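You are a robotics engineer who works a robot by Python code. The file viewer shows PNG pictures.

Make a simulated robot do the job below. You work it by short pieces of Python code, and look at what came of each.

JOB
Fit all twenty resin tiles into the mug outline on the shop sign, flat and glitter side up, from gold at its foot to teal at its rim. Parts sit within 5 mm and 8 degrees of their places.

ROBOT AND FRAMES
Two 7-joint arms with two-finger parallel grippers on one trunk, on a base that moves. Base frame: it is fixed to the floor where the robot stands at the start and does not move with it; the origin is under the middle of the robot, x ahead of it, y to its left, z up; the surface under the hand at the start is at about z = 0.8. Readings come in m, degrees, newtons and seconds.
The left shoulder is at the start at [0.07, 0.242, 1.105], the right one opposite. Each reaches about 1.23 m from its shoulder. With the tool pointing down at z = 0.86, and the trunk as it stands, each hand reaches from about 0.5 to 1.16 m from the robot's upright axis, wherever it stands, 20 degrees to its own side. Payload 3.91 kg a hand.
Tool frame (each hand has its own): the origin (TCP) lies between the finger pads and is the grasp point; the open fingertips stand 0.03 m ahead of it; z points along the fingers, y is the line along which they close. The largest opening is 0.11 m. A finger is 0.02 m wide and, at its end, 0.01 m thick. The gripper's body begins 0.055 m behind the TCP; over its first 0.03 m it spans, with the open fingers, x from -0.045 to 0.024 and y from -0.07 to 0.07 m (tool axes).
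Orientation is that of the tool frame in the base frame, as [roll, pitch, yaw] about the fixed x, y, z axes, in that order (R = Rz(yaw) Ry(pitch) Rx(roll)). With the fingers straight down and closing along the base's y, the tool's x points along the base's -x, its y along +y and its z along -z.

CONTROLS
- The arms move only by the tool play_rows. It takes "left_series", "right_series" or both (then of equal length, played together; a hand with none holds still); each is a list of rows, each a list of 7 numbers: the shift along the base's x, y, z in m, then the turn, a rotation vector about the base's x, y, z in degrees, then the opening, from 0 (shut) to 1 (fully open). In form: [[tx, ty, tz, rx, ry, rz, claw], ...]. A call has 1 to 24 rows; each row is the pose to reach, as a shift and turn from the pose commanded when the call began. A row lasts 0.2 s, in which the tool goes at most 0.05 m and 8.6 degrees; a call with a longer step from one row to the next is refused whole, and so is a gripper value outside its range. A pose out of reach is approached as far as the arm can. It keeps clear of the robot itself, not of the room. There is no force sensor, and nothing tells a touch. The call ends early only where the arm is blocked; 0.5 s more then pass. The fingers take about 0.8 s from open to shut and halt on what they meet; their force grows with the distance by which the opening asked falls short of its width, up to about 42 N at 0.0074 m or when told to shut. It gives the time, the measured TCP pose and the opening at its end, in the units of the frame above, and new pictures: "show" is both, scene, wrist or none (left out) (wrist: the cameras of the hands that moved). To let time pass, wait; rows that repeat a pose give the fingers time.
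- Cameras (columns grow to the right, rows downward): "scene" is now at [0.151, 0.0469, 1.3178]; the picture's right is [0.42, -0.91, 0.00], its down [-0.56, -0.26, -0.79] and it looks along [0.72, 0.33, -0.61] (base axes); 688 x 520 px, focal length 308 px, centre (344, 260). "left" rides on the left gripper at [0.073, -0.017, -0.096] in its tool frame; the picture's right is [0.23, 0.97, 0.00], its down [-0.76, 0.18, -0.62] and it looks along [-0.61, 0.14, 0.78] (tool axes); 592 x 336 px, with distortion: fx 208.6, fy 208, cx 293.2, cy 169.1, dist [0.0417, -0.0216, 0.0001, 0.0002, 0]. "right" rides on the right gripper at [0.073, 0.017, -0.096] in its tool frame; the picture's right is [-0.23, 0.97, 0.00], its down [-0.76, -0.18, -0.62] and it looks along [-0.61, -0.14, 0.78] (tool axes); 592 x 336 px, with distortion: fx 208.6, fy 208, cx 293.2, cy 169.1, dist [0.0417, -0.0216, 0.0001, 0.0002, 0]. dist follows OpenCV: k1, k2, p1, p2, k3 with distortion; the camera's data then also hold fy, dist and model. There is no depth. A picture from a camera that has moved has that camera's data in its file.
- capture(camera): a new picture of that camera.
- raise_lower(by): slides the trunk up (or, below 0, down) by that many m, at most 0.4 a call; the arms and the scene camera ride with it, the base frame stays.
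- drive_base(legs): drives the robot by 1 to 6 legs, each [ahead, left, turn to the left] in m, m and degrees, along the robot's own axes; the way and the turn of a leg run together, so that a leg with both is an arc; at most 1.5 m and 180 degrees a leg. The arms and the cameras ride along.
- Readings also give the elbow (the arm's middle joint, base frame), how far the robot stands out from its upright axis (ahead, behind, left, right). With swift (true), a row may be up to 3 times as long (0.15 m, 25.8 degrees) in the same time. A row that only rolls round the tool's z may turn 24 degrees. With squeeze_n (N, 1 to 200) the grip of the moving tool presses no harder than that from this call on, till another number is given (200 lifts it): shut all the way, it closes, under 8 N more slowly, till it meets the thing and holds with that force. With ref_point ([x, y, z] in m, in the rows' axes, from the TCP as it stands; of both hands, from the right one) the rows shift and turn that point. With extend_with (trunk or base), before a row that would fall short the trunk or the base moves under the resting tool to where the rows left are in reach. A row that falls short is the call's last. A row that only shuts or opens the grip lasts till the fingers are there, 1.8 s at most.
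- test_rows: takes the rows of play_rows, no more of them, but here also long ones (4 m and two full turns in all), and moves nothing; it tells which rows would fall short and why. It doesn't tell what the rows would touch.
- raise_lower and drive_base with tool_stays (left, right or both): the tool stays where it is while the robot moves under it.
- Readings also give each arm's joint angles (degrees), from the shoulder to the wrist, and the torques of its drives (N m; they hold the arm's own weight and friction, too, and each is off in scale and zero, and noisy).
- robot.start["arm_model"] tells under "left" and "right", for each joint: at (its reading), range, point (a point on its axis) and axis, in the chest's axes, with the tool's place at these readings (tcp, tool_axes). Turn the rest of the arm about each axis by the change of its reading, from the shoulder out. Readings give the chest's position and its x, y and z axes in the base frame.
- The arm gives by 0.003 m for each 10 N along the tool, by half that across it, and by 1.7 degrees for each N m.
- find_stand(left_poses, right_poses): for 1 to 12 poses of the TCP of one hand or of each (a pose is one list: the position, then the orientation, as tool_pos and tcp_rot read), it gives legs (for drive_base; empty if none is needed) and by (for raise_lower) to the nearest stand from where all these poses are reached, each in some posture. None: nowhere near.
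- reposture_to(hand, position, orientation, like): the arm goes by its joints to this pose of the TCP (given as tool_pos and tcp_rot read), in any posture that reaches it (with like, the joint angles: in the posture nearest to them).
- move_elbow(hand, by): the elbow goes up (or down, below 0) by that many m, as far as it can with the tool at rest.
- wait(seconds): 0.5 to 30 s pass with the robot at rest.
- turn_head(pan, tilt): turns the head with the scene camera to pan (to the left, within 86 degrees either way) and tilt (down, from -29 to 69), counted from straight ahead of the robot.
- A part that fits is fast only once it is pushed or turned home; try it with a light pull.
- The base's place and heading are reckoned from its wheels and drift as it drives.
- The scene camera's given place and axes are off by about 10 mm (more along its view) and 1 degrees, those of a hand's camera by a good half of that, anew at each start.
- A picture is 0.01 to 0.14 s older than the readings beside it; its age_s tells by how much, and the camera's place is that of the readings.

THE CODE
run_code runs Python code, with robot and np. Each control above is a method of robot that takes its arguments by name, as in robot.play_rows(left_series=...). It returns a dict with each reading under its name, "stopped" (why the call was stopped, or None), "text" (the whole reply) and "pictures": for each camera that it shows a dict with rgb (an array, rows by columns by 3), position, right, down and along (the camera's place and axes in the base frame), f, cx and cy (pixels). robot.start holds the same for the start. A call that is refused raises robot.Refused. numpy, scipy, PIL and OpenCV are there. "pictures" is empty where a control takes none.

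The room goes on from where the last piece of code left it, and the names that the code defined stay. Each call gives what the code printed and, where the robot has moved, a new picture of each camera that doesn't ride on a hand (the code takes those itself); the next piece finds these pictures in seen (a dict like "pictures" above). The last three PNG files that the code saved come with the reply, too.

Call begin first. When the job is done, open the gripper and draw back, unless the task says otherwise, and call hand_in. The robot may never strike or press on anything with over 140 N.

Request:
begin()

```text
The code runs in /workdir/runs/start0.
clock: 0.0
left_tool_pos: [0.6125, 0.5911, 1.0601]
left_tcp_rot: [179.9, -0.1, -180.0]
left_width: 0.11
left_joint angles: [48.4, 78.1, -24.9, 110.8, 90.5, -115.0, 28.1]
left_joint torques: [26.91, 26.43, 18.11, -3.26, -0.02, -0.42, -0.2]
left_elbow: [0.1854, 0.7673, 1.0465]
right_tool_pos: [0.6805, 0.0912, 1.0689]
right_tcp_rot: [-180.0, 0.1, -179.9]
right_width: 0.1099
right_joint angles: [88.8, 18.7, -70.8, 103.6, -87.1, 108.3, -94.9]
right_joint torques: [49.52, 0.96, 12.89, -4.87, -0.57, -0.48, 0.57]
right_elbow: [0.5943, -0.3828, 1.1064]
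trunk travel left (down, up): [-0.55, 0.39]
robot x, y, heading: [-0.0017, -0.0001, 0.1]
stands out: [0.729, 0.27, 0.861, 0.459]
chest position: [0.0089, 0.0045, 1.1036]
chest axes: [[1.0, 0.0, -0.0086], [0.0, 1.0, -0.0042], [0.0086, 0.0042, 1.0]]
head pan, tilt: [24.7, 37.4]
at 0 s; pictures: scene
```

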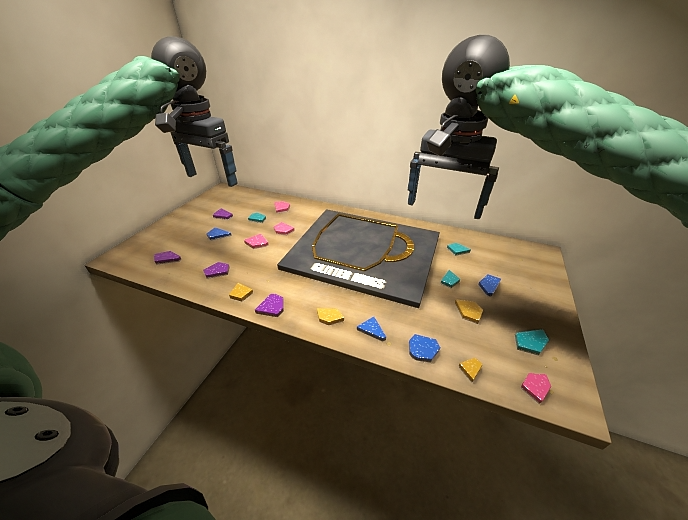

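```python
import numpy as np, cv2, json, time
from PIL import Image
print({k:(v if k not in('pictures','text') else '...') for k,v in robot.start.items()})
for c in ['left','right','scene']:
    r=robot.capture(camera=c)
    p=r['pictures'][c]
    print(c,{k:v for k,v in p.items() if k!='rgb'})
    im=Image.fromarray(p['rgb']); im=im.resize((im.width*2,im.height*2),Image.LANCZOS); im.save(f'{c}.png')
print(r.keys())
```

```text
{'stopped': None, 'text': '...', 'clock': 0.0, 'left_tool_pos': [0.6125, 0.5911, 1.0601], 'left_tcp_rot': [179.9, -0.1, -180.0], 'left_width': 0.11, 'left_joint angles': [48.4, 78.1, -24.9, 110.8, 90.5, -115.0, 28.1], 'left_joint torques': [26.91, 26.43, 18.11, -3.26, -0.02, -0.42, -0.2], 'left_elbow': [0.1854, 0.7673, 1.0465], 'right_tool_pos': [0.6805, 0.0912, 1.0689], 'right_tcp_rot': [-180.0, 0.1, -179.9], 'right_width': 0.1099, 'right_joint angles': [88.8, 18.7, -70.8, 103.6, -87.1, 108.3, -94.9], 'right_joint torques': [49.52, 0.96, 12.89, -4.87, -0.57, -0.48, 0.57], 'right_elbow': [0.5943, -0.3828, 1.1064], 'trunk travel left (down, up)': [-0.55, 0.39], 'robot x, y, heading': [-0.0017, -0.0001, 0.1], 'stands out': [0.729, 0.27, 0.861, 0.459], 'chest position': [0.0089, 0.0045, 1.1036], 'chest axes': [[1.0, 0.0, -0.0086], [0.0, 1.0, -0.0042], [0.0086, 0.0042, 1.0]], 'head pan, tilt': [24.7, 37.4], 'pictures': '...', 'arm_model': {'left': {'at': [48.38, 78.06, -24.93, 110.82, 90.54, -114.99, 28.15], 'range': [[-66.0, 170.0], [-23.0, 147.0], [-147.0, 147.0], [2.0, 144.0], [-164.0, 164.0], [-115.0, 115.0], [-172.0, 172.0]], 'point': [[0.0605, 0.1512, 0.0019], [0.0605, 0.2378, 0.0023], [0.0857, 0.3967, -0.0191], [0.1784, 0.7639, -0.0538], [0.3224, 0.7279, 0.016], [0.5914, 0.5815, 0.1624], [0.5922, 0.582, 0.1074]], 'axis': [[0.0, -1.0, -0.0042],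 [0.6577, -0.0032, 0.7533], [-0.1559, -0.9789, 0.132], [0.3911, -0.1839, -0.9018], [-0.7924, 0.4311, -0.4315], [-0.4718, -0.8816, -0.0143], [-0.0157, -0.0078, 0.9998]], 'slides': [False, False, False, False, False, False, False], 'tcp': [0.5944, 0.583, -0.0275], 'tool_axes': [[-0.9999, 0.0002, -0.0157], [0.0001, 1.0, 0.0078], [0.0157, 0.0078, -0.9998]]}, 'right': {'at': [88.75, 18.7, -70.79, 103.57, -87.09, 108.35, -94.92], 'range': [[-66.0, 170.0], [-23.0, 147.0], [-147.0, 147.0], [2.0, 144.0], [-164.0, 164.0], [-115.0, 115.0], [-172.0, 172.0]], 'point': [[0.0605, -0.1605, 0.0006], [0.0605, -0.2472, 0.0002], [0.2141, -0.2992, -0.002], [0.5841, -0.3874, 0.005], [0.6331, -0.2405, 0.0589], [0.659, 0.0798, 0.1685], [0.6599, 0.0802, 0.1135]], 'axis': [[0.0, -1.0, -0.0042], [-0.0132, 0.0042, -0.9999], [0.9471, -0.3206, -0.0138], [-0.0931, -0.3157, 0.9443], [0.0762, 0.9434, 0.3229], [-0.9962, 0.0858, -0.0157], [0.0164, 0.0072, -0.9998]], 'slides': [False, False, False, False, False, False, False], 'tcp': [0.6621, 0.0811, -0.0215], 'tool_axes': [[-0.9999, 0.0001, -0.0164], [0.0, 1.0, 0.0072], [0.0164, 0.0072, -0.9998]]}}}
left {'position': array([0.541 , 0.5759, 1.1561]), 'right': array([-2.264e-01,  9.740e-01, -6.000e-04]), 'down': array([0.7622, 0.1776, 0.6225]), 'along': array([ 0.6064,  0.1404, -0.7826]), 'f': 208.6, 'cx': 293.2, 'cy': 169.1, 'fy': 208.0, 'dist': array([ 0.0417, -0.0216,  0.0001,  0.0002,  0.    ]), 'model': 'radial', 'age_s': 0.049}
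right {'position': array([0.6079, 0.1065, 1.166 ]), 'right': array([ 2.272e-01,  9.738e-01, -5.000e-04]), 'down': array([ 0.7611, -0.1773,  0.6239]), 'along': array([ 0.6075, -0.1421, -0.7815]), 'f': 208.6, 'cx': 293.2, 'cy': 169.1, 'fy': 208.0, 'dist': array([ 0.0417, -0.0216,  0.0001,  0.0002,  0.    ]), 'model': 'radial', 'age_s': 0.039}
scene {'position': array([0.151 , 0.0469, 1.3178]), 'right': array([ 4.182e-01, -9.083e-01,  2.000e-04]), 'down': array([-0.5581, -0.2572, -0.7889]), 'along': array([ 0.7166,  0.3298, -0.6145]), 'f': 307.5, 'cx': 344.0, 'cy': 260.0, 'age_s': 0.036}
dict_keys(['stopped', 'text', 'taken', 'pictures'])
at 0 s; pictures: left.png, right.png, scene.png
```

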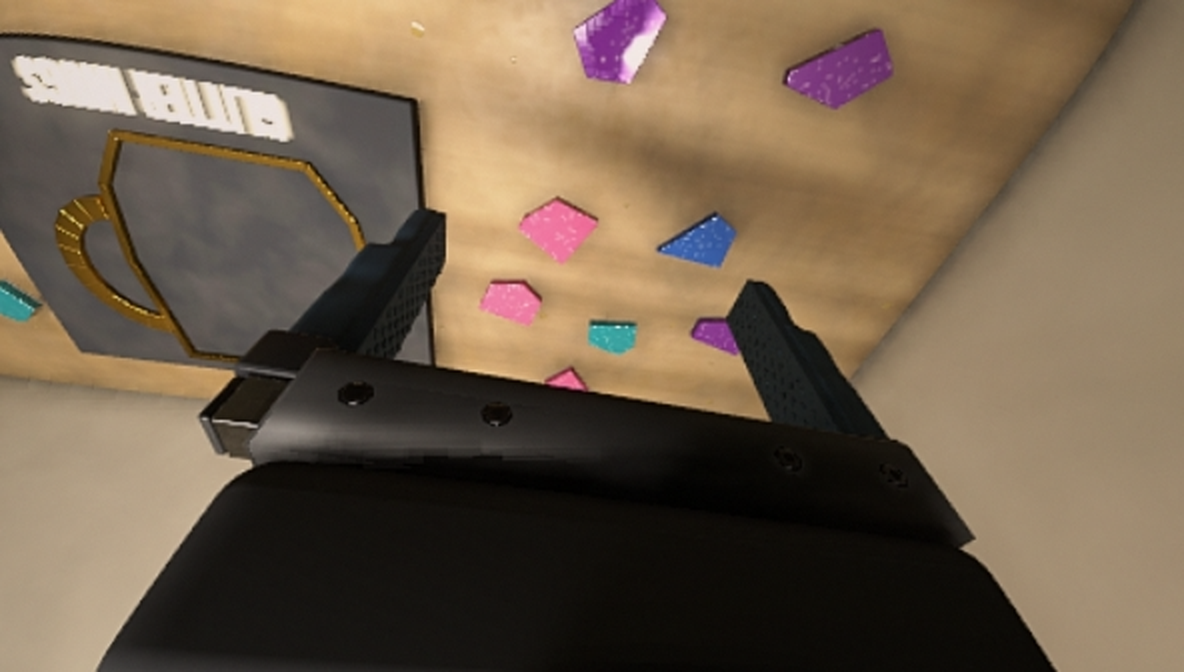

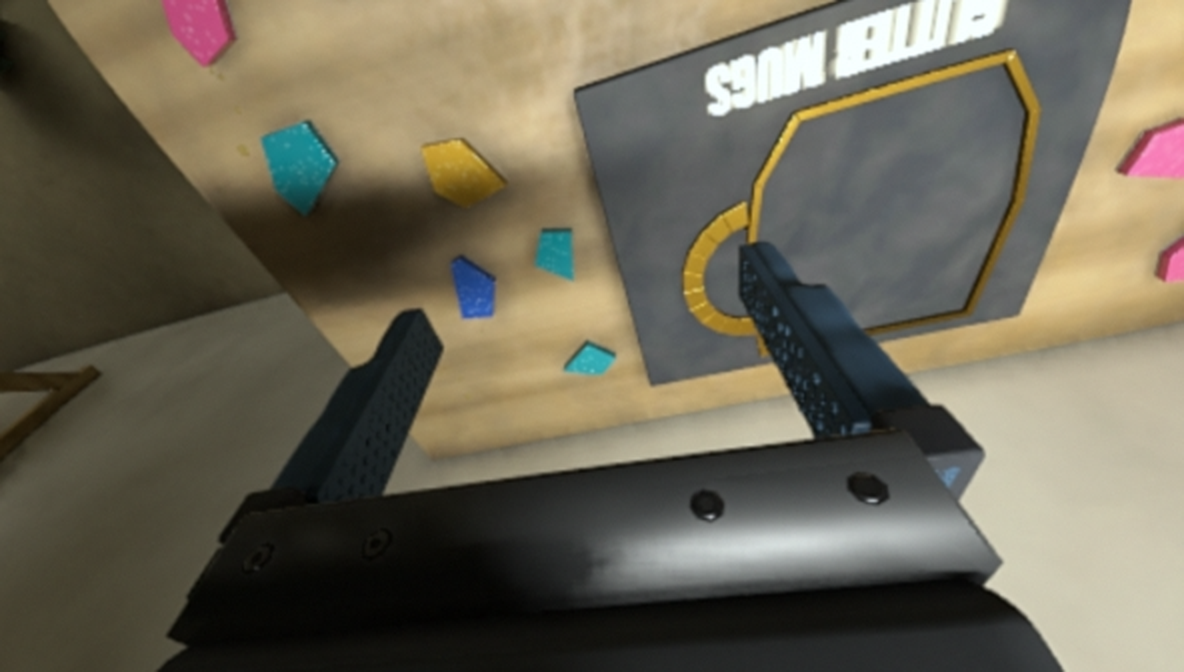

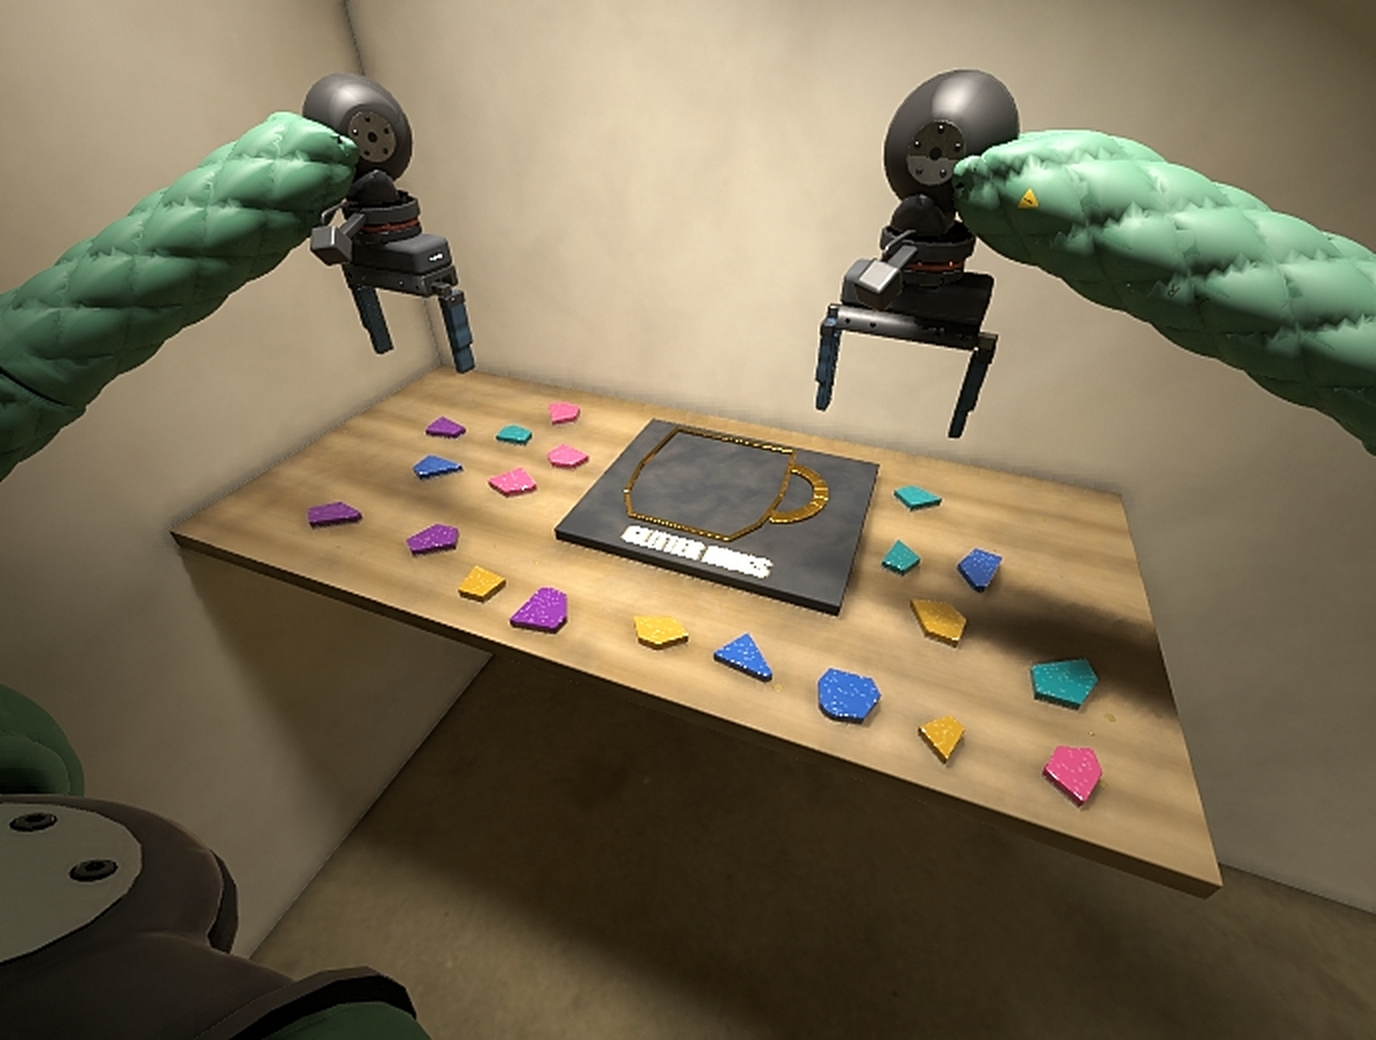

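```python
import os, pickle
print(os.cpu_count())
from scipy.spatial.transform import Rotation as Rot
def project(p,P):
    P=np.asarray(P,float); d=P-p['position']
    x=d@p['right']; y=d@p['down']; z=d@p['along']
    z=np.where(z>1e-3,z,1e-3)
    a=x/z; b=y/z
    if 'dist' in p:
        k1,k2,p1,p2,k3=p['dist']; r2=a*a+b*b
        r2c=np.minimum(r2,3.2)
        f=1+k1*r2c+k2*r2c**2+k3*r2c**3
        a,b=a*f+2*p1*a*b+p2*(r2+2*a*a), b*f+p1*(r2+2*b*b)+2*p2*a*b
    return np.stack([p['f']*a+p['cx'],p.get('fy',p['f'])*b+p['cy']],-1)
def rays(p,uv):
    uv=np.asarray(uv,float)
    a0=(uv[...,0]-p['cx'])/p['f']; b0=(uv[...,1]-p['cy'])/p.get('fy',p['f'])
    a,b=a0.copy(),b0.copy()
    if 'dist' in p:
        k1,k2,p1,p2,k3=p['dist']
        for i in range(30):
            r2=a*a+b*b; f=1+k1*r2+k2*r2**2+k3*r2**3
            a=(a0-2*p1*a*b-p2*(r2+2*a*a))/f; b=(b0-p1*(r2+2*b*b)-2*p2*a*b)/f
    return a[...,None]*p['right']+b[...,None]*p['down']+p['along']
def backp(p,uv,z):
    d=rays(p,uv); t=(z-p['position'][2])/d[...,2]
    return p['position']+t[...,None]*d
def ortho(p,x0,x1,y0,y1,z,res=0.0005,interp=cv2.INTER_CUBIC):
    # picture: up = +x, right = -y
    xs=np.arange(x1,x0,-res); ys=np.arange(y1,y0,-res)
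    X,Y=np.meshgrid(xs,ys,indexing='ij')
    uv=project(p,np.stack([X,Y,np.full_like(X,z)],-1)).astype(np.float32)
    return cv2.remap(p['rgb'],uv[...,0],uv[...,1],interp)
sc=robot.capture(camera='scene')['pictures']['scene']
o=ortho(sc,0.35,1.1,-0.25,1.05,0.807,0.001)
for x in np.arange(0.4,1.1,0.1):
    v=int((1.1-x)/0.001); cv2.line(o,(0,v),(15,v),(255,255,255),1); cv2.putText(o,f'{x:.1f}',(15,v),0,0.5,(255,255,255))
for y in np.arange(-0.2,1.05,0.1):
    u=int((1.05-y)/0.001); cv2.line(o,(u,0),(u,15),(255,255,255),1); cv2.putText(o,f'{y:.1f}',(u,28),0,0.5,(255,255,255))
Image.fromarray(o).save('o.png')
```

```text
2
at 0 s; pictures: o.png
```

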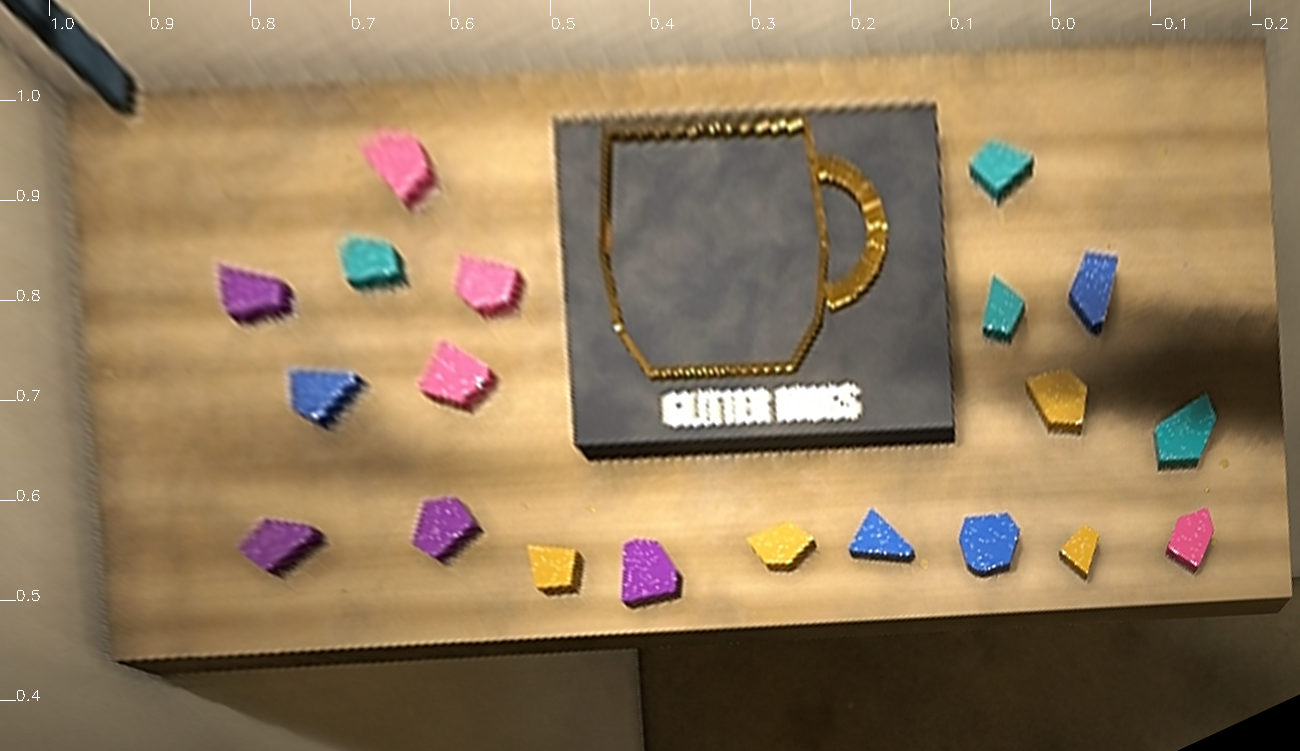

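```python
def rpy2R(r): return Rot.from_euler('xyz',r,degrees=True).as_matrix()
def R2rpy(R): return Rot.from_matrix(R).as_euler('xyz',degrees=True)
def Rz(a): return Rot.from_euler('z',a,degrees=True).as_matrix()
def Ry(a): return Rot.from_euler('y',a,degrees=True).as_matrix()
def Rx(a): return Rot.from_euler('x',a,degrees=True).as_matrix()
RD=np.diag([-1.,1,-1])
S={'last':robot.start}
CMD={h:[np.array(robot.start[h+'_tool_pos']),rpy2R(robot.start[h+'_tcp_rot']),1.0] for h in('left','right')}
def meas(h,r=None):
    r=r or S['last']; return np.array(r[h+'_tool_pos']),rpy2R(r[h+'_tcp_rot'])
def mkrows(h,pos,R,claw,step=0.04,astep=8.0,rv=None,nmin=1):
    p0,R0,c0=CMD[h]
    dp=np.asarray(pos)-p0
    if rv is None: rv=Rot.from_matrix(R@R0.T).as_rotvec(degrees=True)
    n=max(nmin,int(np.ceil(np.linalg.norm(dp)/step-1e-9)),int(np.ceil(np.linalg.norm(rv)/astep-1e-9)))
    return dp,np.asarray(rv,float),n
def goto(h,pos=None,R=None,claw=None,step=0.04,astep=8.0,rv=None,hold=0,verbose=False,**kw):
    p0,R0,c0=CMD[h]
    pos=p0.copy() if pos is None else np.asarray(pos,float)
    R=R0 if R is None else R
    claw=c0 if claw is None else claw
    dp,rv,n=mkrows(h,pos,R,claw,step,astep,rv)
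    done=0
    while done<n:
        m=min(n-done,24-hold)
        rows=[list(map(float,list(dp*(i+1)/n)+list(rv*(i+1)/n)+[claw])) for i in range(m)]
        if done+m==n: rows+= [rows[-1]]*hold
        r=robot.play_rows(**{h+'_series':rows},**kw)
        S['last']=r
        CMD[h]=[CMD[h][0]+dp*m/n,Rot.from_rotvec(rv*m/n,degrees=True).as_matrix()@CMD[h][1],claw]
        done+=m
        if r['stopped']:
            print('STOPPED',r['stopped']); print(r['text'])
            pm,Rm=meas(h); CMD[h]=[pm,Rm,claw]
            raise RuntimeError('stopped')
    pm,Rm=meas(h)
    e=pm-CMD[h][0]; er=Rot.from_matrix(Rm@CMD[h][1].T).as_rotvec(degrees=True)
    if verbose or np.linalg.norm(e)>0.003: print(h,'at',pm,'err mm',np.round(e*1000,1),'deg',np.round(er,2),'w',r[h+'_width'],'j',r[h+'_joint angles'])
    return r
def test(h,pos,R):
    dp,rv,n=mkrows(h,pos,R,1)
    return robot.test_rows(**{h+'_series':[list(map(float,list(dp)+list(rv)+[1.0]))]})
r=goto('right',[0.6,-0.40,1.10],RD,verbose=True)
print(r['text'])
for P in [(0.95,0.45,0.85),(0.95,0.25,0.85),(0.55,-0.14,0.83),(0.66,-0.14,0.83),(0.93,0.05,0.83),(0.93,0.65,0.83),(0.8,0.8,0.83),(0.55,0.77,0.83),(0.52,0.4,0.83)]:
    print(P,test('left',P,RD)['text'])
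```

```text
right at [ 0.5994 -0.402   1.1016] err mm [-0.6 -2.   1.6] deg [-0.  -0.   0.1] w 0.1099 j [96.2, 72.3, -73.9, 121.1, -76.8, 107.6, -128.9]
clock: 3.8
left_tool_pos: [0.6134, 0.5907, 1.0606]
left_tcp_rot: [-180.0, -0.2, -180.0]
left_width: 0.11
left_joint angles: [48.0, 77.9, -24.6, 110.3, 90.4, -115.0, 27.7]
left_joint torques: [27.1, 26.92, 18.08, -3.29, -0.15, -0.41, -0.2]
left_elbow: [0.1874, 0.7669, 1.0441]
right_tool_pos: [0.5994, -0.402, 1.1016]
right_tcp_rot: [-180.0, 0.0, -179.9]
right_width: 0.1099
right_joint angles: [96.2, 72.3, -73.9, 121.1, -76.8, 107.6, -128.9]
right_joint torques: [27.86, -2.44, 13.37, -7.96, -0.36, -0.36, 0.57]
right_elbow: [0.2642, -0.7473, 1.1368]
right joints allow a turn about the tool's z of: [300.0, -40.0]
trunk travel left (down, up): [-0.55, 0.39]
robot x, y, heading: [-0.0017, -0.0001, 0.1]
stands out: [0.678, 0.27, 0.857, 0.834]
chest position: [0.0065, 0.0014, 1.1032]
chest axes: [[1.0, -0.0002, -0.0065], [0.0002, 1.0, -0.0007], [0.0065, 0.0007, 1.0]]
head pan, tilt: [24.7, 37.4]
(0.95, 0.45, 0.85) every row is in reach
(0.95, 0.25, 0.85) every row is in reach
(0.55, -0.14, 0.83) every row is in reach
(0.66, -0.14, 0.83) every row is in reach
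(0.93, 0.05, 0.83) every row is in reach
(0.93, 0.65, 0.83) every row is in reach
(0.8, 0.8, 0.83) every row is in reach
(0.55, 0.77, 0.83) every row is in reach
(0.52, 0.4, 0.83) every row is in reach
at 4 s; pictures: scene
```

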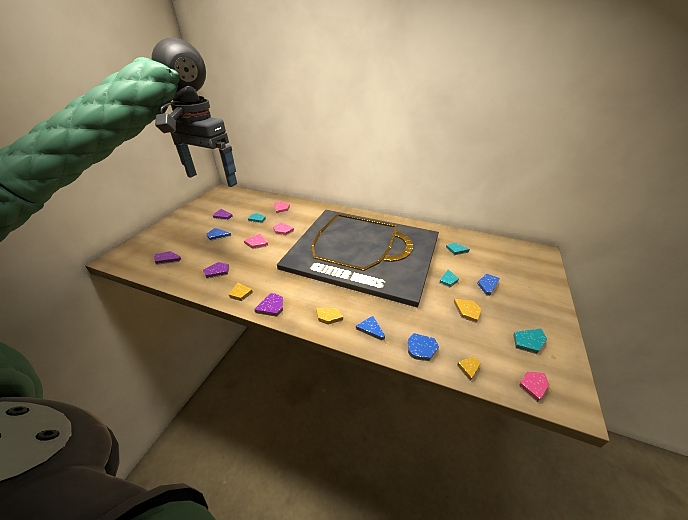

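```python
print(backp(sc,[[245,328],[125,470],[620,440]],0.0))
PICS=[]
def snap(h='left',tag=''):
    r=robot.capture(camera=h); p=dict(r['pictures'][h]); p['tag']=tag; p['hand']=h
    p['tp'],p['tR']=meas(h); p['w']=S['last'][h+'_width']; p['j']=S['last'][h+'_joint angles']
    PICS.append(p); return p
def save(p,name,s=2,crop=None):
    a=p['rgb'] if isinstance(p,dict) else p
    if crop: a=a[crop[1]:crop[3],crop[0]:crop[2]]
    im=Image.fromarray(a); im.resize((int(im.width*s),int(im.height*s)),Image.BICUBIC).save(name)
r=goto('left',[0.62,0.60,0.88],RD,verbose=True); print(r['text'])
p=snap(); save(p,'a.png')
r=goto('left',[0.78,0.33,0.92],RD,verbose=True)
p=snap(); save(p,'b.png')
r=robot.wait(seconds=1.0); S['last']=r; print(meas('left')[0], CMD['left'][0])
p2=snap(); print(p['position'],p2['position'],p['along'],p2['along'])
```

```text
[[ 0.91684549  0.99113457  0.        ]
 [ 0.19398037  0.96211139  0.        ]
 [ 1.08813841 -0.73195214  0.        ]]
left at [0.6183 0.5998 0.8817] err mm [-1.7 -0.2  1.7] deg [-0.   0.1  0. ] w 0.11 j [35.5, 83.1, -34.4, 111.2, 85.1, -93.0, 25.0]
clock: 5.8
left_tool_pos: [0.6183, 0.5998, 0.8817]
left_tcp_rot: [-180.0, -0.1, -180.0]
left_width: 0.11
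left_joint angles: [35.5, 83.1, -34.4, 111.2, 85.1, -93.0, 25.0]
left_joint torques: [24.57, 33.25, 19.94, -1.9, 0.01, -0.31, -0.19]
left_elbow: [0.1472, 0.7763, 1.0515]
right_tool_pos: [0.5996, -0.4017, 1.1017]
right_tcp_rot: [-180.0, 0.0, -179.9]
right_width: 0.1099
right_joint angles: [96.2, 72.3, -74.0, 121.0, -76.9, 107.5, -129.0]
right_joint torques: [27.54, -1.16, 13.29, -6.27, -0.35, -0.58, 0.58]
right_elbow: [0.2642, -0.7473, 1.1368]
left joints allow a turn about the tool's z of: [190.0, -140.0]
trunk travel left (down, up): [-0.55, 0.39]
robot x, y, heading: [-0.0017, -0.0001, 0.1]
stands out: [0.671, 0.27, 0.862, 0.834]
chest position: [0.0064, 0.0016, 1.1037]
chest axes: [[1.0, 0.0, -0.0064], [0.0, 1.0, -0.0008], [0.0064, 0.0008, 1.0]]
head pan, tilt: [24.7, 37.4]
left at [0.7787 0.3296 0.9225] err mm [-1.3 -0.4  2.5] deg [ 0.1  0.1 -0. ] w 0.11 j [70.0, 52.8, -61.5, 102.9, 80.6, -104.3, 45.9]
[0.7784 0.3301 0.9222] [0.78 0.33 0.92]
[0.7091 0.3133 1.0186] [0.7088 0.3137 1.0183] [ 0.6049  0.1405 -0.7838] [ 0.6049  0.1406 -0.7838]
at 10 s; pictures: scene, a.png, b.png
```

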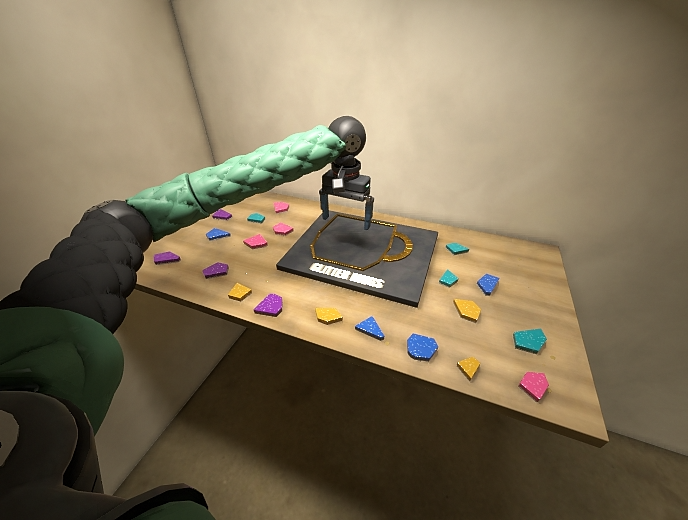

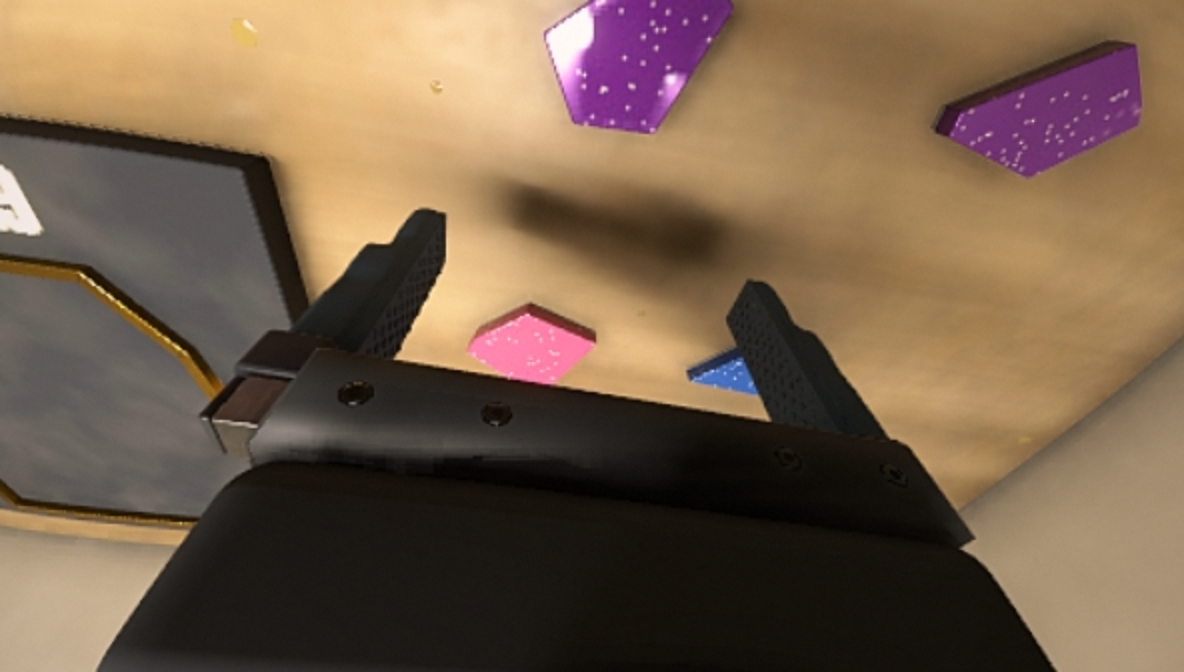

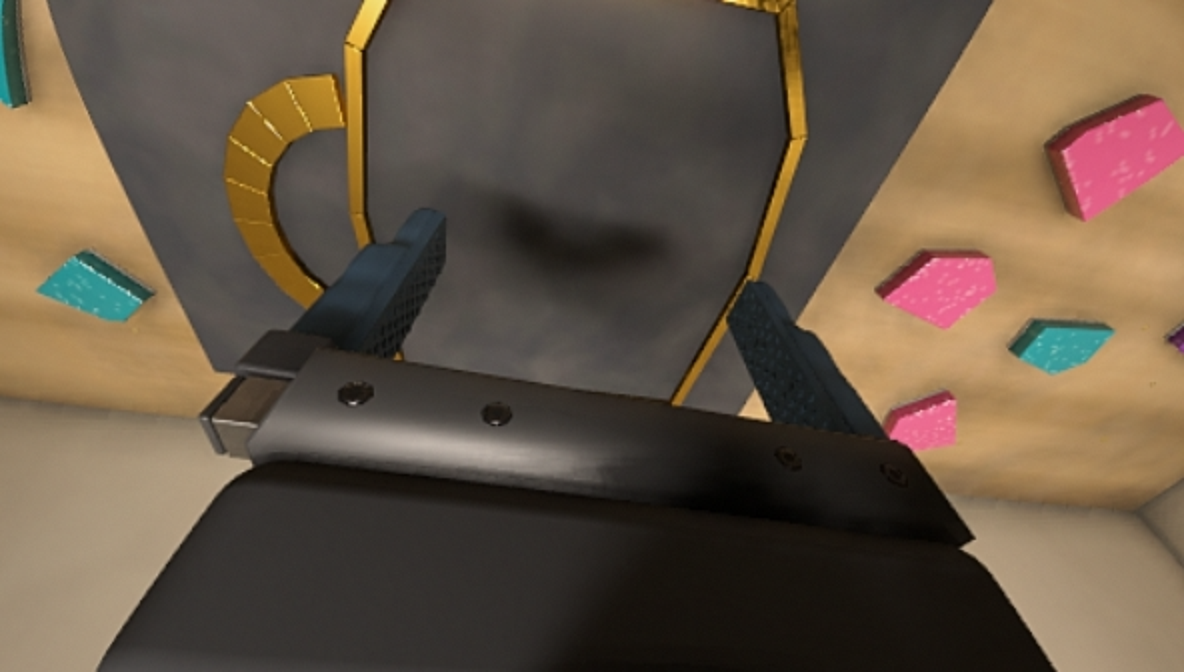

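```python
p=PICS[1]
print(backp(p,np.array([[0,398],[200,422],[950,495],[1138,510]])/2,0.8))
for uv in [(172,0),(196,100),(218,180)]:
    d=rays(sc,np.array(uv,float)); 
    for y in (0.97,1.0,1.03):
        t=(y-sc['position'][1])/d[1]; print(uv,y,sc['position']+t*d)
r=robot.turn_head(pan=0,tilt=45); S['last']=r; s2=r['pictures']['scene']; save(s2,'a.png')
```

```text
[[ 1.03502428 -0.06753079  0.8       ]
 [ 1.02707294  0.07869928  0.8       ]
 [ 0.98240706  0.72237614  0.8       ]
 [ 0.96601208  0.93397025  0.8       ]]
(172, 0) 0.97 [0.98596671 0.97       1.36365687]
(172, 0) 1.0 [1.01310245 1.         1.36514719]
(172, 0) 1.03 [1.04023819 1.03       1.3666375 ]
(196, 100) 0.97 [0.97666582 0.97       1.10863376]
(196, 100) 1.0 [1.00349928 1.         1.10183603]
(196, 100) 1.03 [1.03033275 1.03       1.0950383 ]
(218, 180) 0.97 [0.97990632 0.97       0.82636578]
(218, 180) 1.0 [1.0068451  1.         0.81039457]
(218, 180) 1.03 [1.03378389 1.03       0.79442336]
at 11 s; pictures: scene, a.png
```

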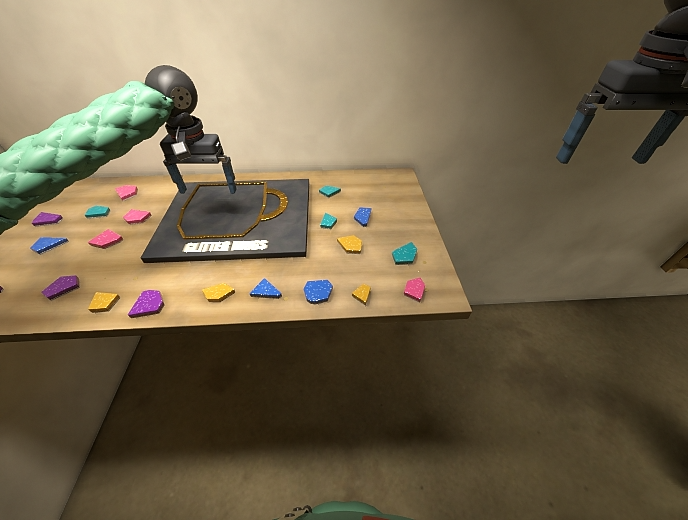

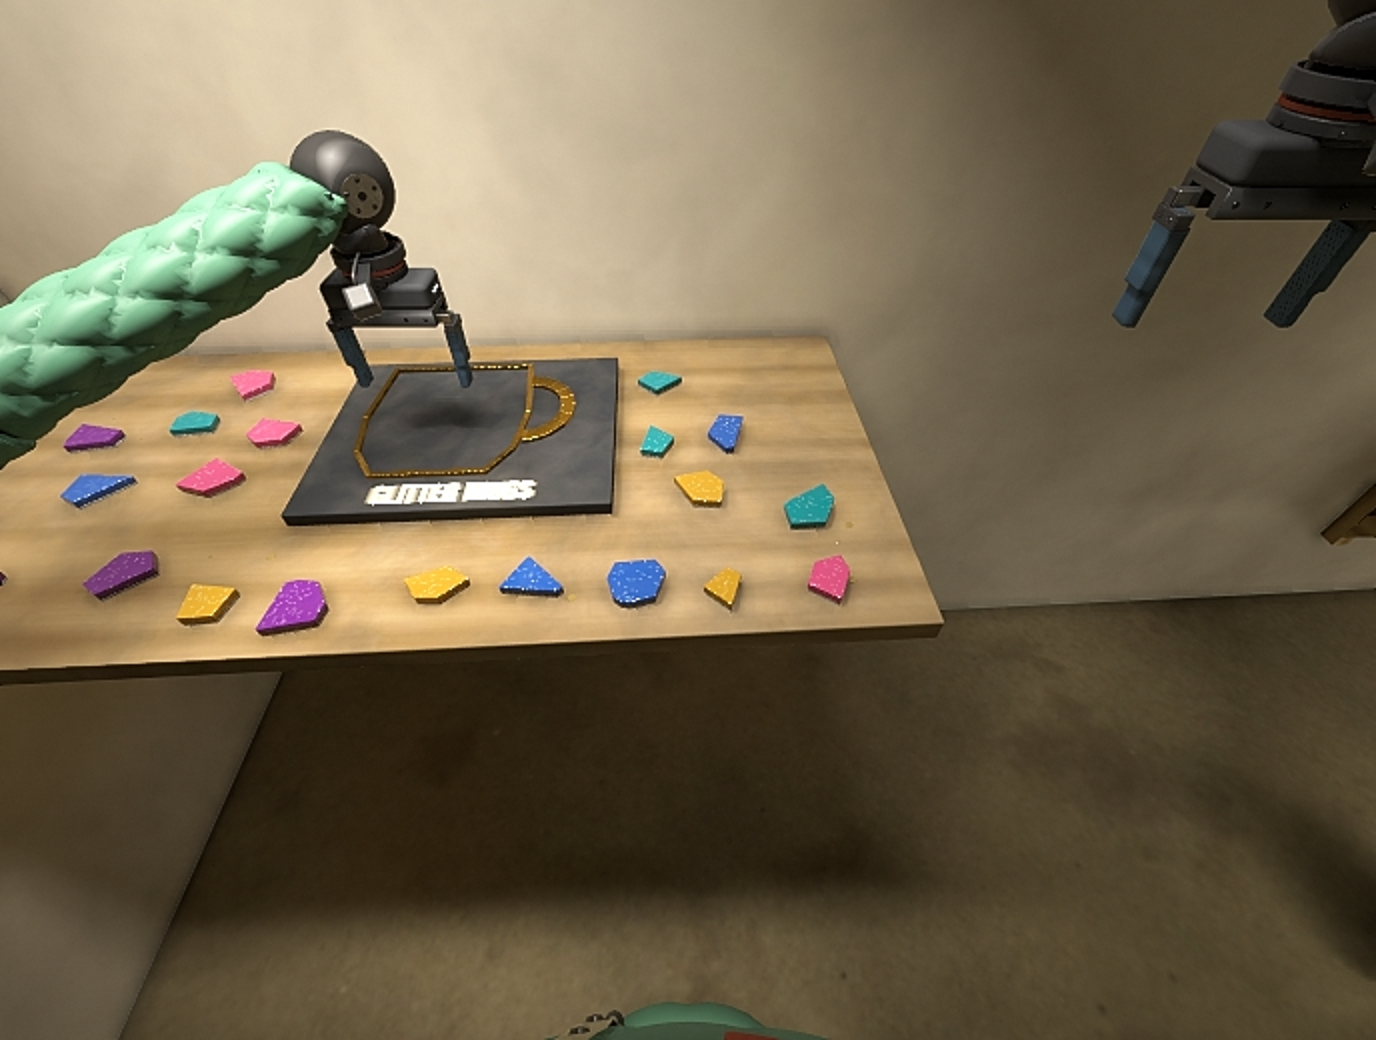

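```python
t0=time.time()
def wallx(y): return 1.030-0.069*y
HP=np.array([[x,y,z] for x in(-0.05,0.03) for y in(-0.078,0.078) for z in(-0.055,-0.1)]+[[0.10,-0.045,-0.1],[0.10,0.01,-0.1],[0.10,-0.045,-0.13],[0.10,0.01,-0.13]]+[[0.06*np.cos(a),0.06*np.sin(a),-0.19] for a in np.arange(0,6.28,0.4)])
def wallclear(pos,R):
    P=np.asarray(pos)+HP@R.T
    return min((wallx(P[:,1])-P[:,0]).min(),(0.95-P[:,1]).min())
YAW=[0.0]
def go(pos,yaw=None,claw=None,tilt=None,**kw):
    # left hand, fingers down, yaw about base z counted from RD, unwrapped
    yaw=YAW[0] if yaw is None else yaw
    R=Rz(yaw)@RD
    p0=CMD['left'][0]; pos=np.asarray(pos,float)
    cl=min(wallclear(p0+(pos-p0)*t,Rz(YAW[0]+(yaw-YAW[0])*t)@RD) for t in np.linspace(0.05,1,20))
    assert cl>kw.pop('minclear',0.012),('wall',cl)
    Rrem=Rz(YAW[0])@RD@CMD['left'][1].T
    rv=np.array([0,0,yaw-YAW[0]])+Rot.from_matrix(Rrem).as_rotvec(degrees=True)
    r=goto('left',pos,R,claw,rv=rv,**kw); YAW[0]=yaw
    if r['left_elbow'][2]<0.95: print('low elbow',r['left_elbow'])
    return r
pts=[]
for i,y in enumerate([0.75,0.57,0.38,0.2,0.03,-0.1]):
    xs=[0.55,0.68,0.80,0.88]
    if i%2==0: xs=xs[::-1]
    pts+=[(x,y) for x in xs]
for x,y in pts:
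    r=go([x,y,0.93],0); snap(tag='grid')
    print((x,y),r['left_joint angles'],r['left_elbow'],r['chest position'])
print(time.time()-t0)
```

```text
left at [0.8793 0.7479 0.9324] err mm [-0.7 -2.1  2.4] deg [-0.   0.2  0. ] w 0.11 j [76.8, 58.0, -61.9, 58.0, 75.0, -100.0, -3.1]
(0.88, 0.75) [76.8, 58.0, -61.9, 58.0, 75.0, -100.0, -3.1] [0.3785, 0.6841, 1.0519] [0.0106, 0.0019, 1.1042]
left at [0.8005 0.7462 0.933 ] err mm [ 0.5 -3.8  3. ] deg [ 0.1  0.2 -0. ] w 0.11 j [71.1, 67.7, -59.1, 73.0, 79.1, -100.2, 2.4]
(0.8, 0.75) [71.1, 67.7, -59.1, 73.0, 79.1, -100.2, 2.4] [0.2966, 0.7327, 1.0436] [0.0107, 0.0017, 1.1041]
left at [0.6756 0.7505 0.9338] err mm [-4.4  0.5  3.8] deg [-0.   0.1  0. ] w 0.11 j [65.7, 82.3, -59.6, 90.6, 86.9, -96.1, 7.2]
(0.68, 0.75) [65.7, 82.3, -59.6, 90.6, 86.9, -96.1, 7.2] [0.1716, 0.7756, 1.0765] [0.0066, 0.0019, 1.1028]
(0.55, 0.75) [60.5, 97.7, -61.2, 105.0, 93.5, -88.4, 8.3] [0.0446, 0.7826, 1.138] [0.0072, 0.0015, 1.1012]
(0.55, 0.57) [59.2, 91.9, -57.0, 121.5, 91.9, -91.2, 29.9] [0.0932, 0.7849, 1.1113] [0.0063, 0.0002, 1.1028]
(0.68, 0.57) [64.3, 77.0, -58.1, 105.9, 86.4, -97.8, 27.1] [0.217, 0.7616, 1.0619] [0.0073, 0.0008, 1.1081]
(0.8, 0.57) [69.9, 64.3, -59.8, 89.0, 81.1, -101.5, 21.5] [0.3229, 0.715, 1.0338] [0.0093, 0.0007, 1.106]
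(0.88, 0.57) [75.0, 56.1, -62.6, 75.9, 78.1, -101.9, 16.6] [0.3916, 0.6724, 1.0297] [0.0108, -0.0001, 1.1009]
left at [0.8773 0.3786 0.93  ] err mm [-2.7 -1.4  0. ] deg [ 0.   0.1 -0.1] w 0.11 j [74.7, 48.2, -63.7, 86.1, 78.3, -103.5, 34.1]
(0.88, 0.38) [74.7, 48.2, -63.7, 86.1, 78.3, -103.5, 34.1] [0.4466, 0.6226, 1.016] [0.0106, -0.0019, 1.1012]
(0.8, 0.38) [71.1, 54.9, -61.4, 99.0, 80.7, -103.9, 40.2] [0.3941, 0.6655, 1.0098] [0.0076, -0.0004, 1.1016]
(0.68, 0.38) [67.1, 64.8, -59.5, 115.9, 85.0, -102.4, 47.9] [0.3174, 0.7168, 1.0174] [0.0079, 0.0011, 1.1029]
(0.55, 0.38) [64.3, 76.0, -58.5, 132.1, 89.7, -98.7, 54.4] [0.2271, 0.7614, 1.0523] [0.0067, 0.0009, 1.1006]
(0.55, 0.2) [71.5, 54.8, -66.1, 134.2, 88.1, -103.4, 77.0] [0.3972, 0.6637, 1.0115] [0.0081, -0.0023, 1.1034]
(0.68, 0.2) [73.2, 49.1, -67.0, 117.7, 84.6, -103.8, 65.7] [0.4413, 0.6286, 1.0129] [0.0088, -0.0014, 1.1062]
(0.8, 0.2) [76.2, 42.3, -68.5, 100.6, 81.8, -103.4, 55.3] [0.4798, 0.5837, 1.0166] [0.0097, -0.001, 1.1047]
(0.88, 0.2) [78.4, 37.1, -69.6, 87.8, 79.8, -102.6, 47.9] [0.513, 0.5445, 1.0279] [0.0086, -0.0025, 1.1031]
left at [0.8809 0.0306 0.9333] err mm [0.9 0.6 3.3] deg [0.  0.2 0. ] w 0.11 j [80.3, 23.2, -71.7, 83.1, 78.8, -102.7, 57.2]
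(0.88, 0.03) [80.3, 23.2, -71.7, 83.1, 78.8, -102.7, 57.2] [0.573, 0.4235, 1.0243] [0.0105, -0.0041, 1.1]
left at [0.7985 0.0301 0.9347] err mm [-1.5  0.1  4.7] deg [0.  0.1 0. ] w 0.11 j [80.6, 28.2, -74.2, 96.4, 82.6, -101.8, 66.2]
(0.8, 0.03) [80.6, 28.2, -74.2, 96.4, 82.6, -101.8, 66.2] [0.5596, 0.4637, 1.0303] [0.0111, -0.0022, 1.1003]
(0.68, 0.03) [81.6, 33.1, -77.3, 113.3, 86.3, -100.0, 79.0] [0.5404, 0.5099, 1.046] [0.0091, -0.0026, 1.103]
(0.55, 0.03) [80.5, 35.3, -76.9, 129.2, 88.3, -100.6, 92.8] [0.5283, 0.5243, 1.0349] [0.0104, -0.004, 1.1031]
left at [ 0.5479 -0.0999  0.9324] err mm [-2.1  0.1  2.4] deg [ 0.2  0.3 -0. ] w 0.11 j [85.3, 20.5, -82.0, 120.9, 89.2, -97.7, 100.0]
(0.55, -0.1) [85.3, 20.5, -82.0, 120.9, 89.2, -97.7, 100.0] [0.5859, 0.3968, 1.0606] [0.0085, -0.0039, 1.0977]
left at [ 0.6782 -0.0999  0.933 ] err mm [-1.8  0.1  3. ] deg [ 0.2  0.3 -0.1] w 0.11 j [86.1, 20.2, -82.0, 105.7, 88.1, -97.3, 85.0]
(0.68, -0.1) [86.1, 20.2, -82.0, 105.7, 88.1, -97.3, 85.0] [0.5885, 0.3946, 1.0666] [0.0111, -0.0035, 1.0968]
(0.8, -0.1) [86.6, 16.9, -82.1, 88.8, 86.4, -96.6, 71.4] [0.5964, 0.3657, 1.0706] [0.0093, -0.0046, 1.0978]
(0.88, -0.1) [87.5, 12.9, -82.6, 75.7, 85.8, -95.8, 62.4] [0.6037, 0.3256, 1.0801] [0.0114, -0.0046, 1.0977]
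22.89161705970764
at 45 s; pictures: scene
```

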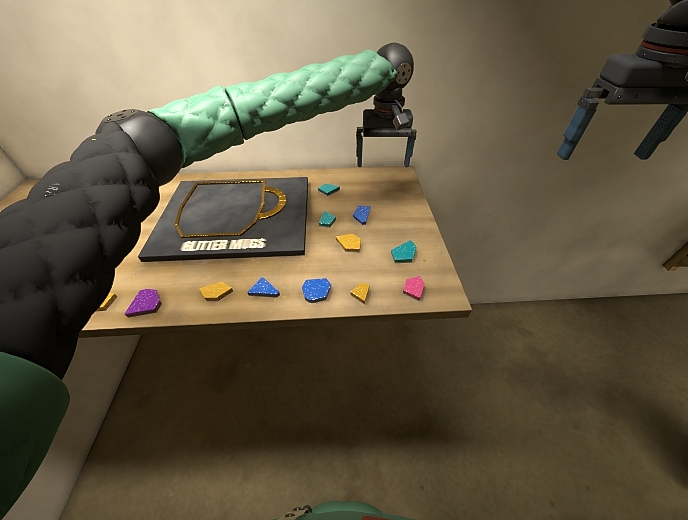

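```python
# mask of the open left gripper in its own camera
GM=np.ones((336,592),np.uint8)
cv2.fillPoly(GM,[np.array([(30,336),(95,232),(92,200),(115,163),(140,160),(178,117),(192,115),(205,99),(226,100),(228,130),(205,174),(375,203),(358,158),(372,135),(390,138),(403,158),(416,164),(447,214),(460,218),(492,268),(535,336)])],0)
def mosaic(pics,x0,x1,y0,y1,z,res,med=False):
    xs=np.arange(x1,x0,-res); ys=np.arange(y1,y0,-res)
    X,Y=np.meshgrid(xs,ys,indexing='ij'); P=np.stack([X,Y,np.full_like(X,z)],-1)
    best=np.full(X.shape,1e9); out=np.zeros(X.shape+(3,),np.uint8)
    for p in pics:
        uv=project(p,P).astype(np.float32)
        m=cv2.remap(p.get('mask',GM),uv[...,0],uv[...,1],cv2.INTER_NEAREST)>0
        m&=(uv[...,1]>2)&(uv[...,0]>2)&(uv[...,0]<589)
        d=np.linalg.norm(P-p['position'],axis=-1); d[~m]=1e9
        im=cv2.remap(p['rgb'],uv[...,0],uv[...,1],cv2.INTER_CUBIC)
        k=d<best; out[k]=im[k]; best[k]=d[k]
    return out
o=mosaic([p for p in PICS if p['tag']=='grid'],0.42,1.06,-0.25,0.95,0.808,0.0008)
for x in np.arange(0.5,1.06,0.1):
    v=int((1.06-x)/0.0008); cv2.line(o,(0,v),(15,v),(255,255,255),1); cv2.putText(o,f'{x:.1f}',(15,v),0,0.5,(255,255,255))
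for y in np.arange(-0.2,0.95,0.1):
    u=int((0.95-y)/0.0008); cv2.line(o,(u,0),(u,15),(255,255,255),1); cv2.putText(o,f'{y:.1f}',(u,28),0,0.5,(255,255,255))
Image.fromarray(o).save('o.png')
```

```text
at 45 s; pictures: o.png
```

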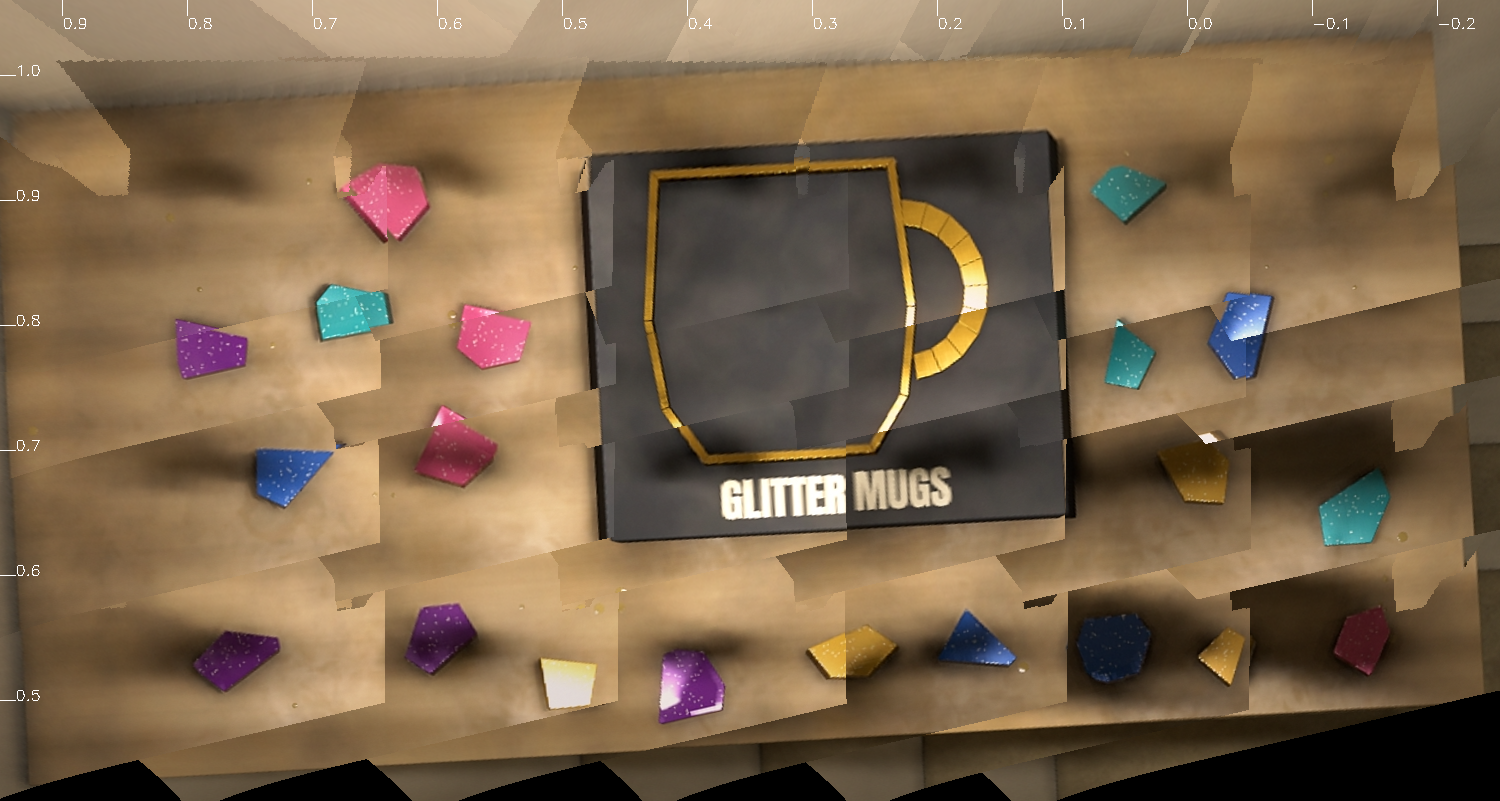

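```python
def px2w(u,v): return np.array([1.06-v*0.0008,0.95-u*0.0008])
T0={'K1':(387,198),'T1':(352,311),'K2':(493,337),'V1':(210,350),'B1':(287,472),'K3':(456,450),'V2':(237,657),'V3':(440,636),'G1':(569,683),'V4':(690,686),
'G2':(852,653),'B2':(974,645),'B3':(1113,647),'G3':(1224,655),'K4':(1362,640),'T2':(1354,512),'G4':(1198,472),'B4':(1242,333),'T3':(1129,357),'T4':(1127,192)}
T0={k:px2w(*v) for k,v in T0.items()}
g=[p for p in PICS if p['tag']=='grid']
def quad(x,y): return np.stack([np.ones_like(x),x,y,x*x,x*y,y*y],-1)
cj7=np.linalg.lstsq(quad(np.array([p['tp'][0] for p in g]),np.array([p['tp'][1] for p in g])),np.array([p['j'][6] for p in g]),rcond=None)[0]
def j70(xy): return float(quad(np.array(xy[0]),np.array(xy[1]))@cj7)
def fwd(yaw): return np.array([np.cos(np.radians(yaw)),np.sin(np.radians(yaw))])
def views(name,yaws,z=0.875,c=None,off=0.015):
    c=T0[name] if c is None else c
    for yw in yaws:
        xy=c+off*fwd(yw)
        try:
            r=go([xy[0],xy[1],z],yw,step=0.045,astep=8.4,hold=1)
        except AssertionError as e:
            print(name,yw,e); continue
        snap(tag=name)
t0=time.time()
order=['K4','T2','G4','B4','T3','G3','B3','B2','G2']
for i,n in enumerate(order):
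    yaws=[45,-45,-135,-225]
    if j70(T0[n])-225<-158: yaws[-1]=-158-j70(T0[n])
    if i%2: yaws=yaws[::-1]
    views(n,yaws)
print(time.time()-t0, S['last']['left_joint angles'])
ims=[p['rgb'][:200,140:460] for p in PICS[-36:]]
sheet=np.vstack([np.hstack(ims[i*4:i*4+4]) for i in range(5)]); save(sheet,'a.png',1)
```

```text
left at [ 0.5575 -0.1291  0.8795] err mm [-1.1 -0.1  4.5] deg [-0.    0.14  0.1 ] w 0.11 j [81.4, 17.5, -83.9, 117.5, 83.9, -96.9, 144.3]
left at [ 0.5567 -0.1507  0.8776] err mm [-1.9 -0.5  2.6] deg [ 0.07  0.07 -0.3 ] w 0.11 j [83.3, 15.4, -86.5, 115.7, 84.6, -94.2, 54.5]
left at [ 0.5361 -0.1296  0.8787] err mm [-1.3 -0.6  3.7] deg [ 0.35  0.35 -0.3 ] w 0.11 j [88.0, 17.5, -90.7, 119.6, 87.5, -89.9, -123.2]
left at [ 0.6388 -0.1232  0.8783] err mm [-1.  -0.6  3.3] deg [ 0.28  0.28 -0.1 ] w 0.11 j [87.8, 18.5, -89.8, 108.6, 87.6, -90.2, -135.0]
left at [ 0.6376 -0.1454  0.8783] err mm [-2.2 -1.6  3.3] deg [-0.14  0.14  0.1 ] w 0.11 j [85.6, 16.5, -88.3, 107.2, 85.9, -91.3, -44.3]
left at [ 0.6593 -0.1424  0.8775] err mm [-1.7  1.4  2.5] deg [-0.28  0.14  0.2 ] w 0.11 j [83.1, 16.2, -85.6, 104.7, 83.7, -93.6, 43.2]
left at [ 0.6594 -0.1243  0.878 ] err mm [-1.6 -1.7  3. ] deg [0.28 0.28 0.2 ] w 0.11 j [80.4, 17.9, -82.6, 106.1, 82.1, -96.7, 132.3]
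left at [0.6915 0.0026 0.8777] err mm [-1.5  0.4  2.7] deg [0.14 0.14 0.  ] w 0.11 j [80.6, 30.5, -81.9, 110.1, 83.1, -95.8, 123.6]
left at [ 0.6924 -0.0194  0.8792] err mm [-0.6 -0.4  4.2] deg [-0.07  0.07 -0.2 ] w 0.11 j [83.3, 28.5, -84.9, 109.0, 84.7, -93.4, 34.8]
left at [ 0.6696 -0.019   0.8774] err mm [-2.2  0.   2.4] deg [ 0.28  0.14 -0.1 ] w 0.11 j [85.0, 29.1, -87.3, 111.7, 85.7, -91.9, -52.6]
left at [ 0.7814 -0.0552  0.8774] err mm [-1.6 -1.   2.4] deg [0.21 0.21 0.1 ] w 0.11 j [86.3, 22.1, -87.5, 94.3, 86.3, -91.3, -62.9]
left at [0.7629 0.0366 0.8782] err mm [-0.9  0.4  3.2] deg [ 0.14  0.28 -0.2 ] w 0.11 j [85.1, 31.6, -86.5, 101.8, 85.9, -91.7, -65.2]
left at [ 0.5239 -0.0207  0.8779] err mm [-1.5 -2.1  2.9] deg [ 0.28  0.14 -0.1 ] w 0.11 j [85.5, 30.1, -88.6, 129.1, 86.1, -91.9, -126.2]
left at [ 0.5448 -0.0193  0.8794] err mm [-1.8 -0.7  4.4] deg [ 0.28 -0.14  0.1 ] w 0.11 j [78.0, 29.7, -80.7, 126.7, 83.0, -98.9, 140.7]
left at [0.5532 0.0716 0.8788] err mm [0.2 1.4 3.8] deg [0.07 0.07 0.  ] w 0.11 j [76.9, 40.6, -79.7, 130.5, 83.0, -97.7, 133.5]
left at [0.5515 0.0492 0.879 ] err mm [-1.5  0.2  4. ] deg [-0.07  0.07 -0.2 ] w 0.11 j [80.2, 38.3, -82.8, 129.6, 84.4, -95.6, 45.4]
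left at [0.5302 0.0483 0.8777] err mm [-1.6 -0.7  2.7] deg [0.28 0.28 0.1 ] w 0.11 j [82.4, 38.4, -85.5, 132.0, 85.2, -93.9, -41.8]
left at [0.5335 0.181  0.8787] err mm [ 0.1 -0.4  3.7] deg [ 0.35 -0.07 -0.1 ] w 0.11 j [83.9, 55.5, -87.3, 136.0, 85.3, -91.1, -144.7]
left at [0.532  0.1604 0.8778] err mm [-1.4  0.2  2.8] deg [0.07 0.35 0.1 ] w 0.11 j [82.4, 52.9, -85.5, 135.7, 85.5, -92.2, -52.3]
49.064282178878784 [81.1, 68.2, -84.6, 137.1, 85.3, -90.6, -156.3]
at 131 s; pictures: scene, a.png
```

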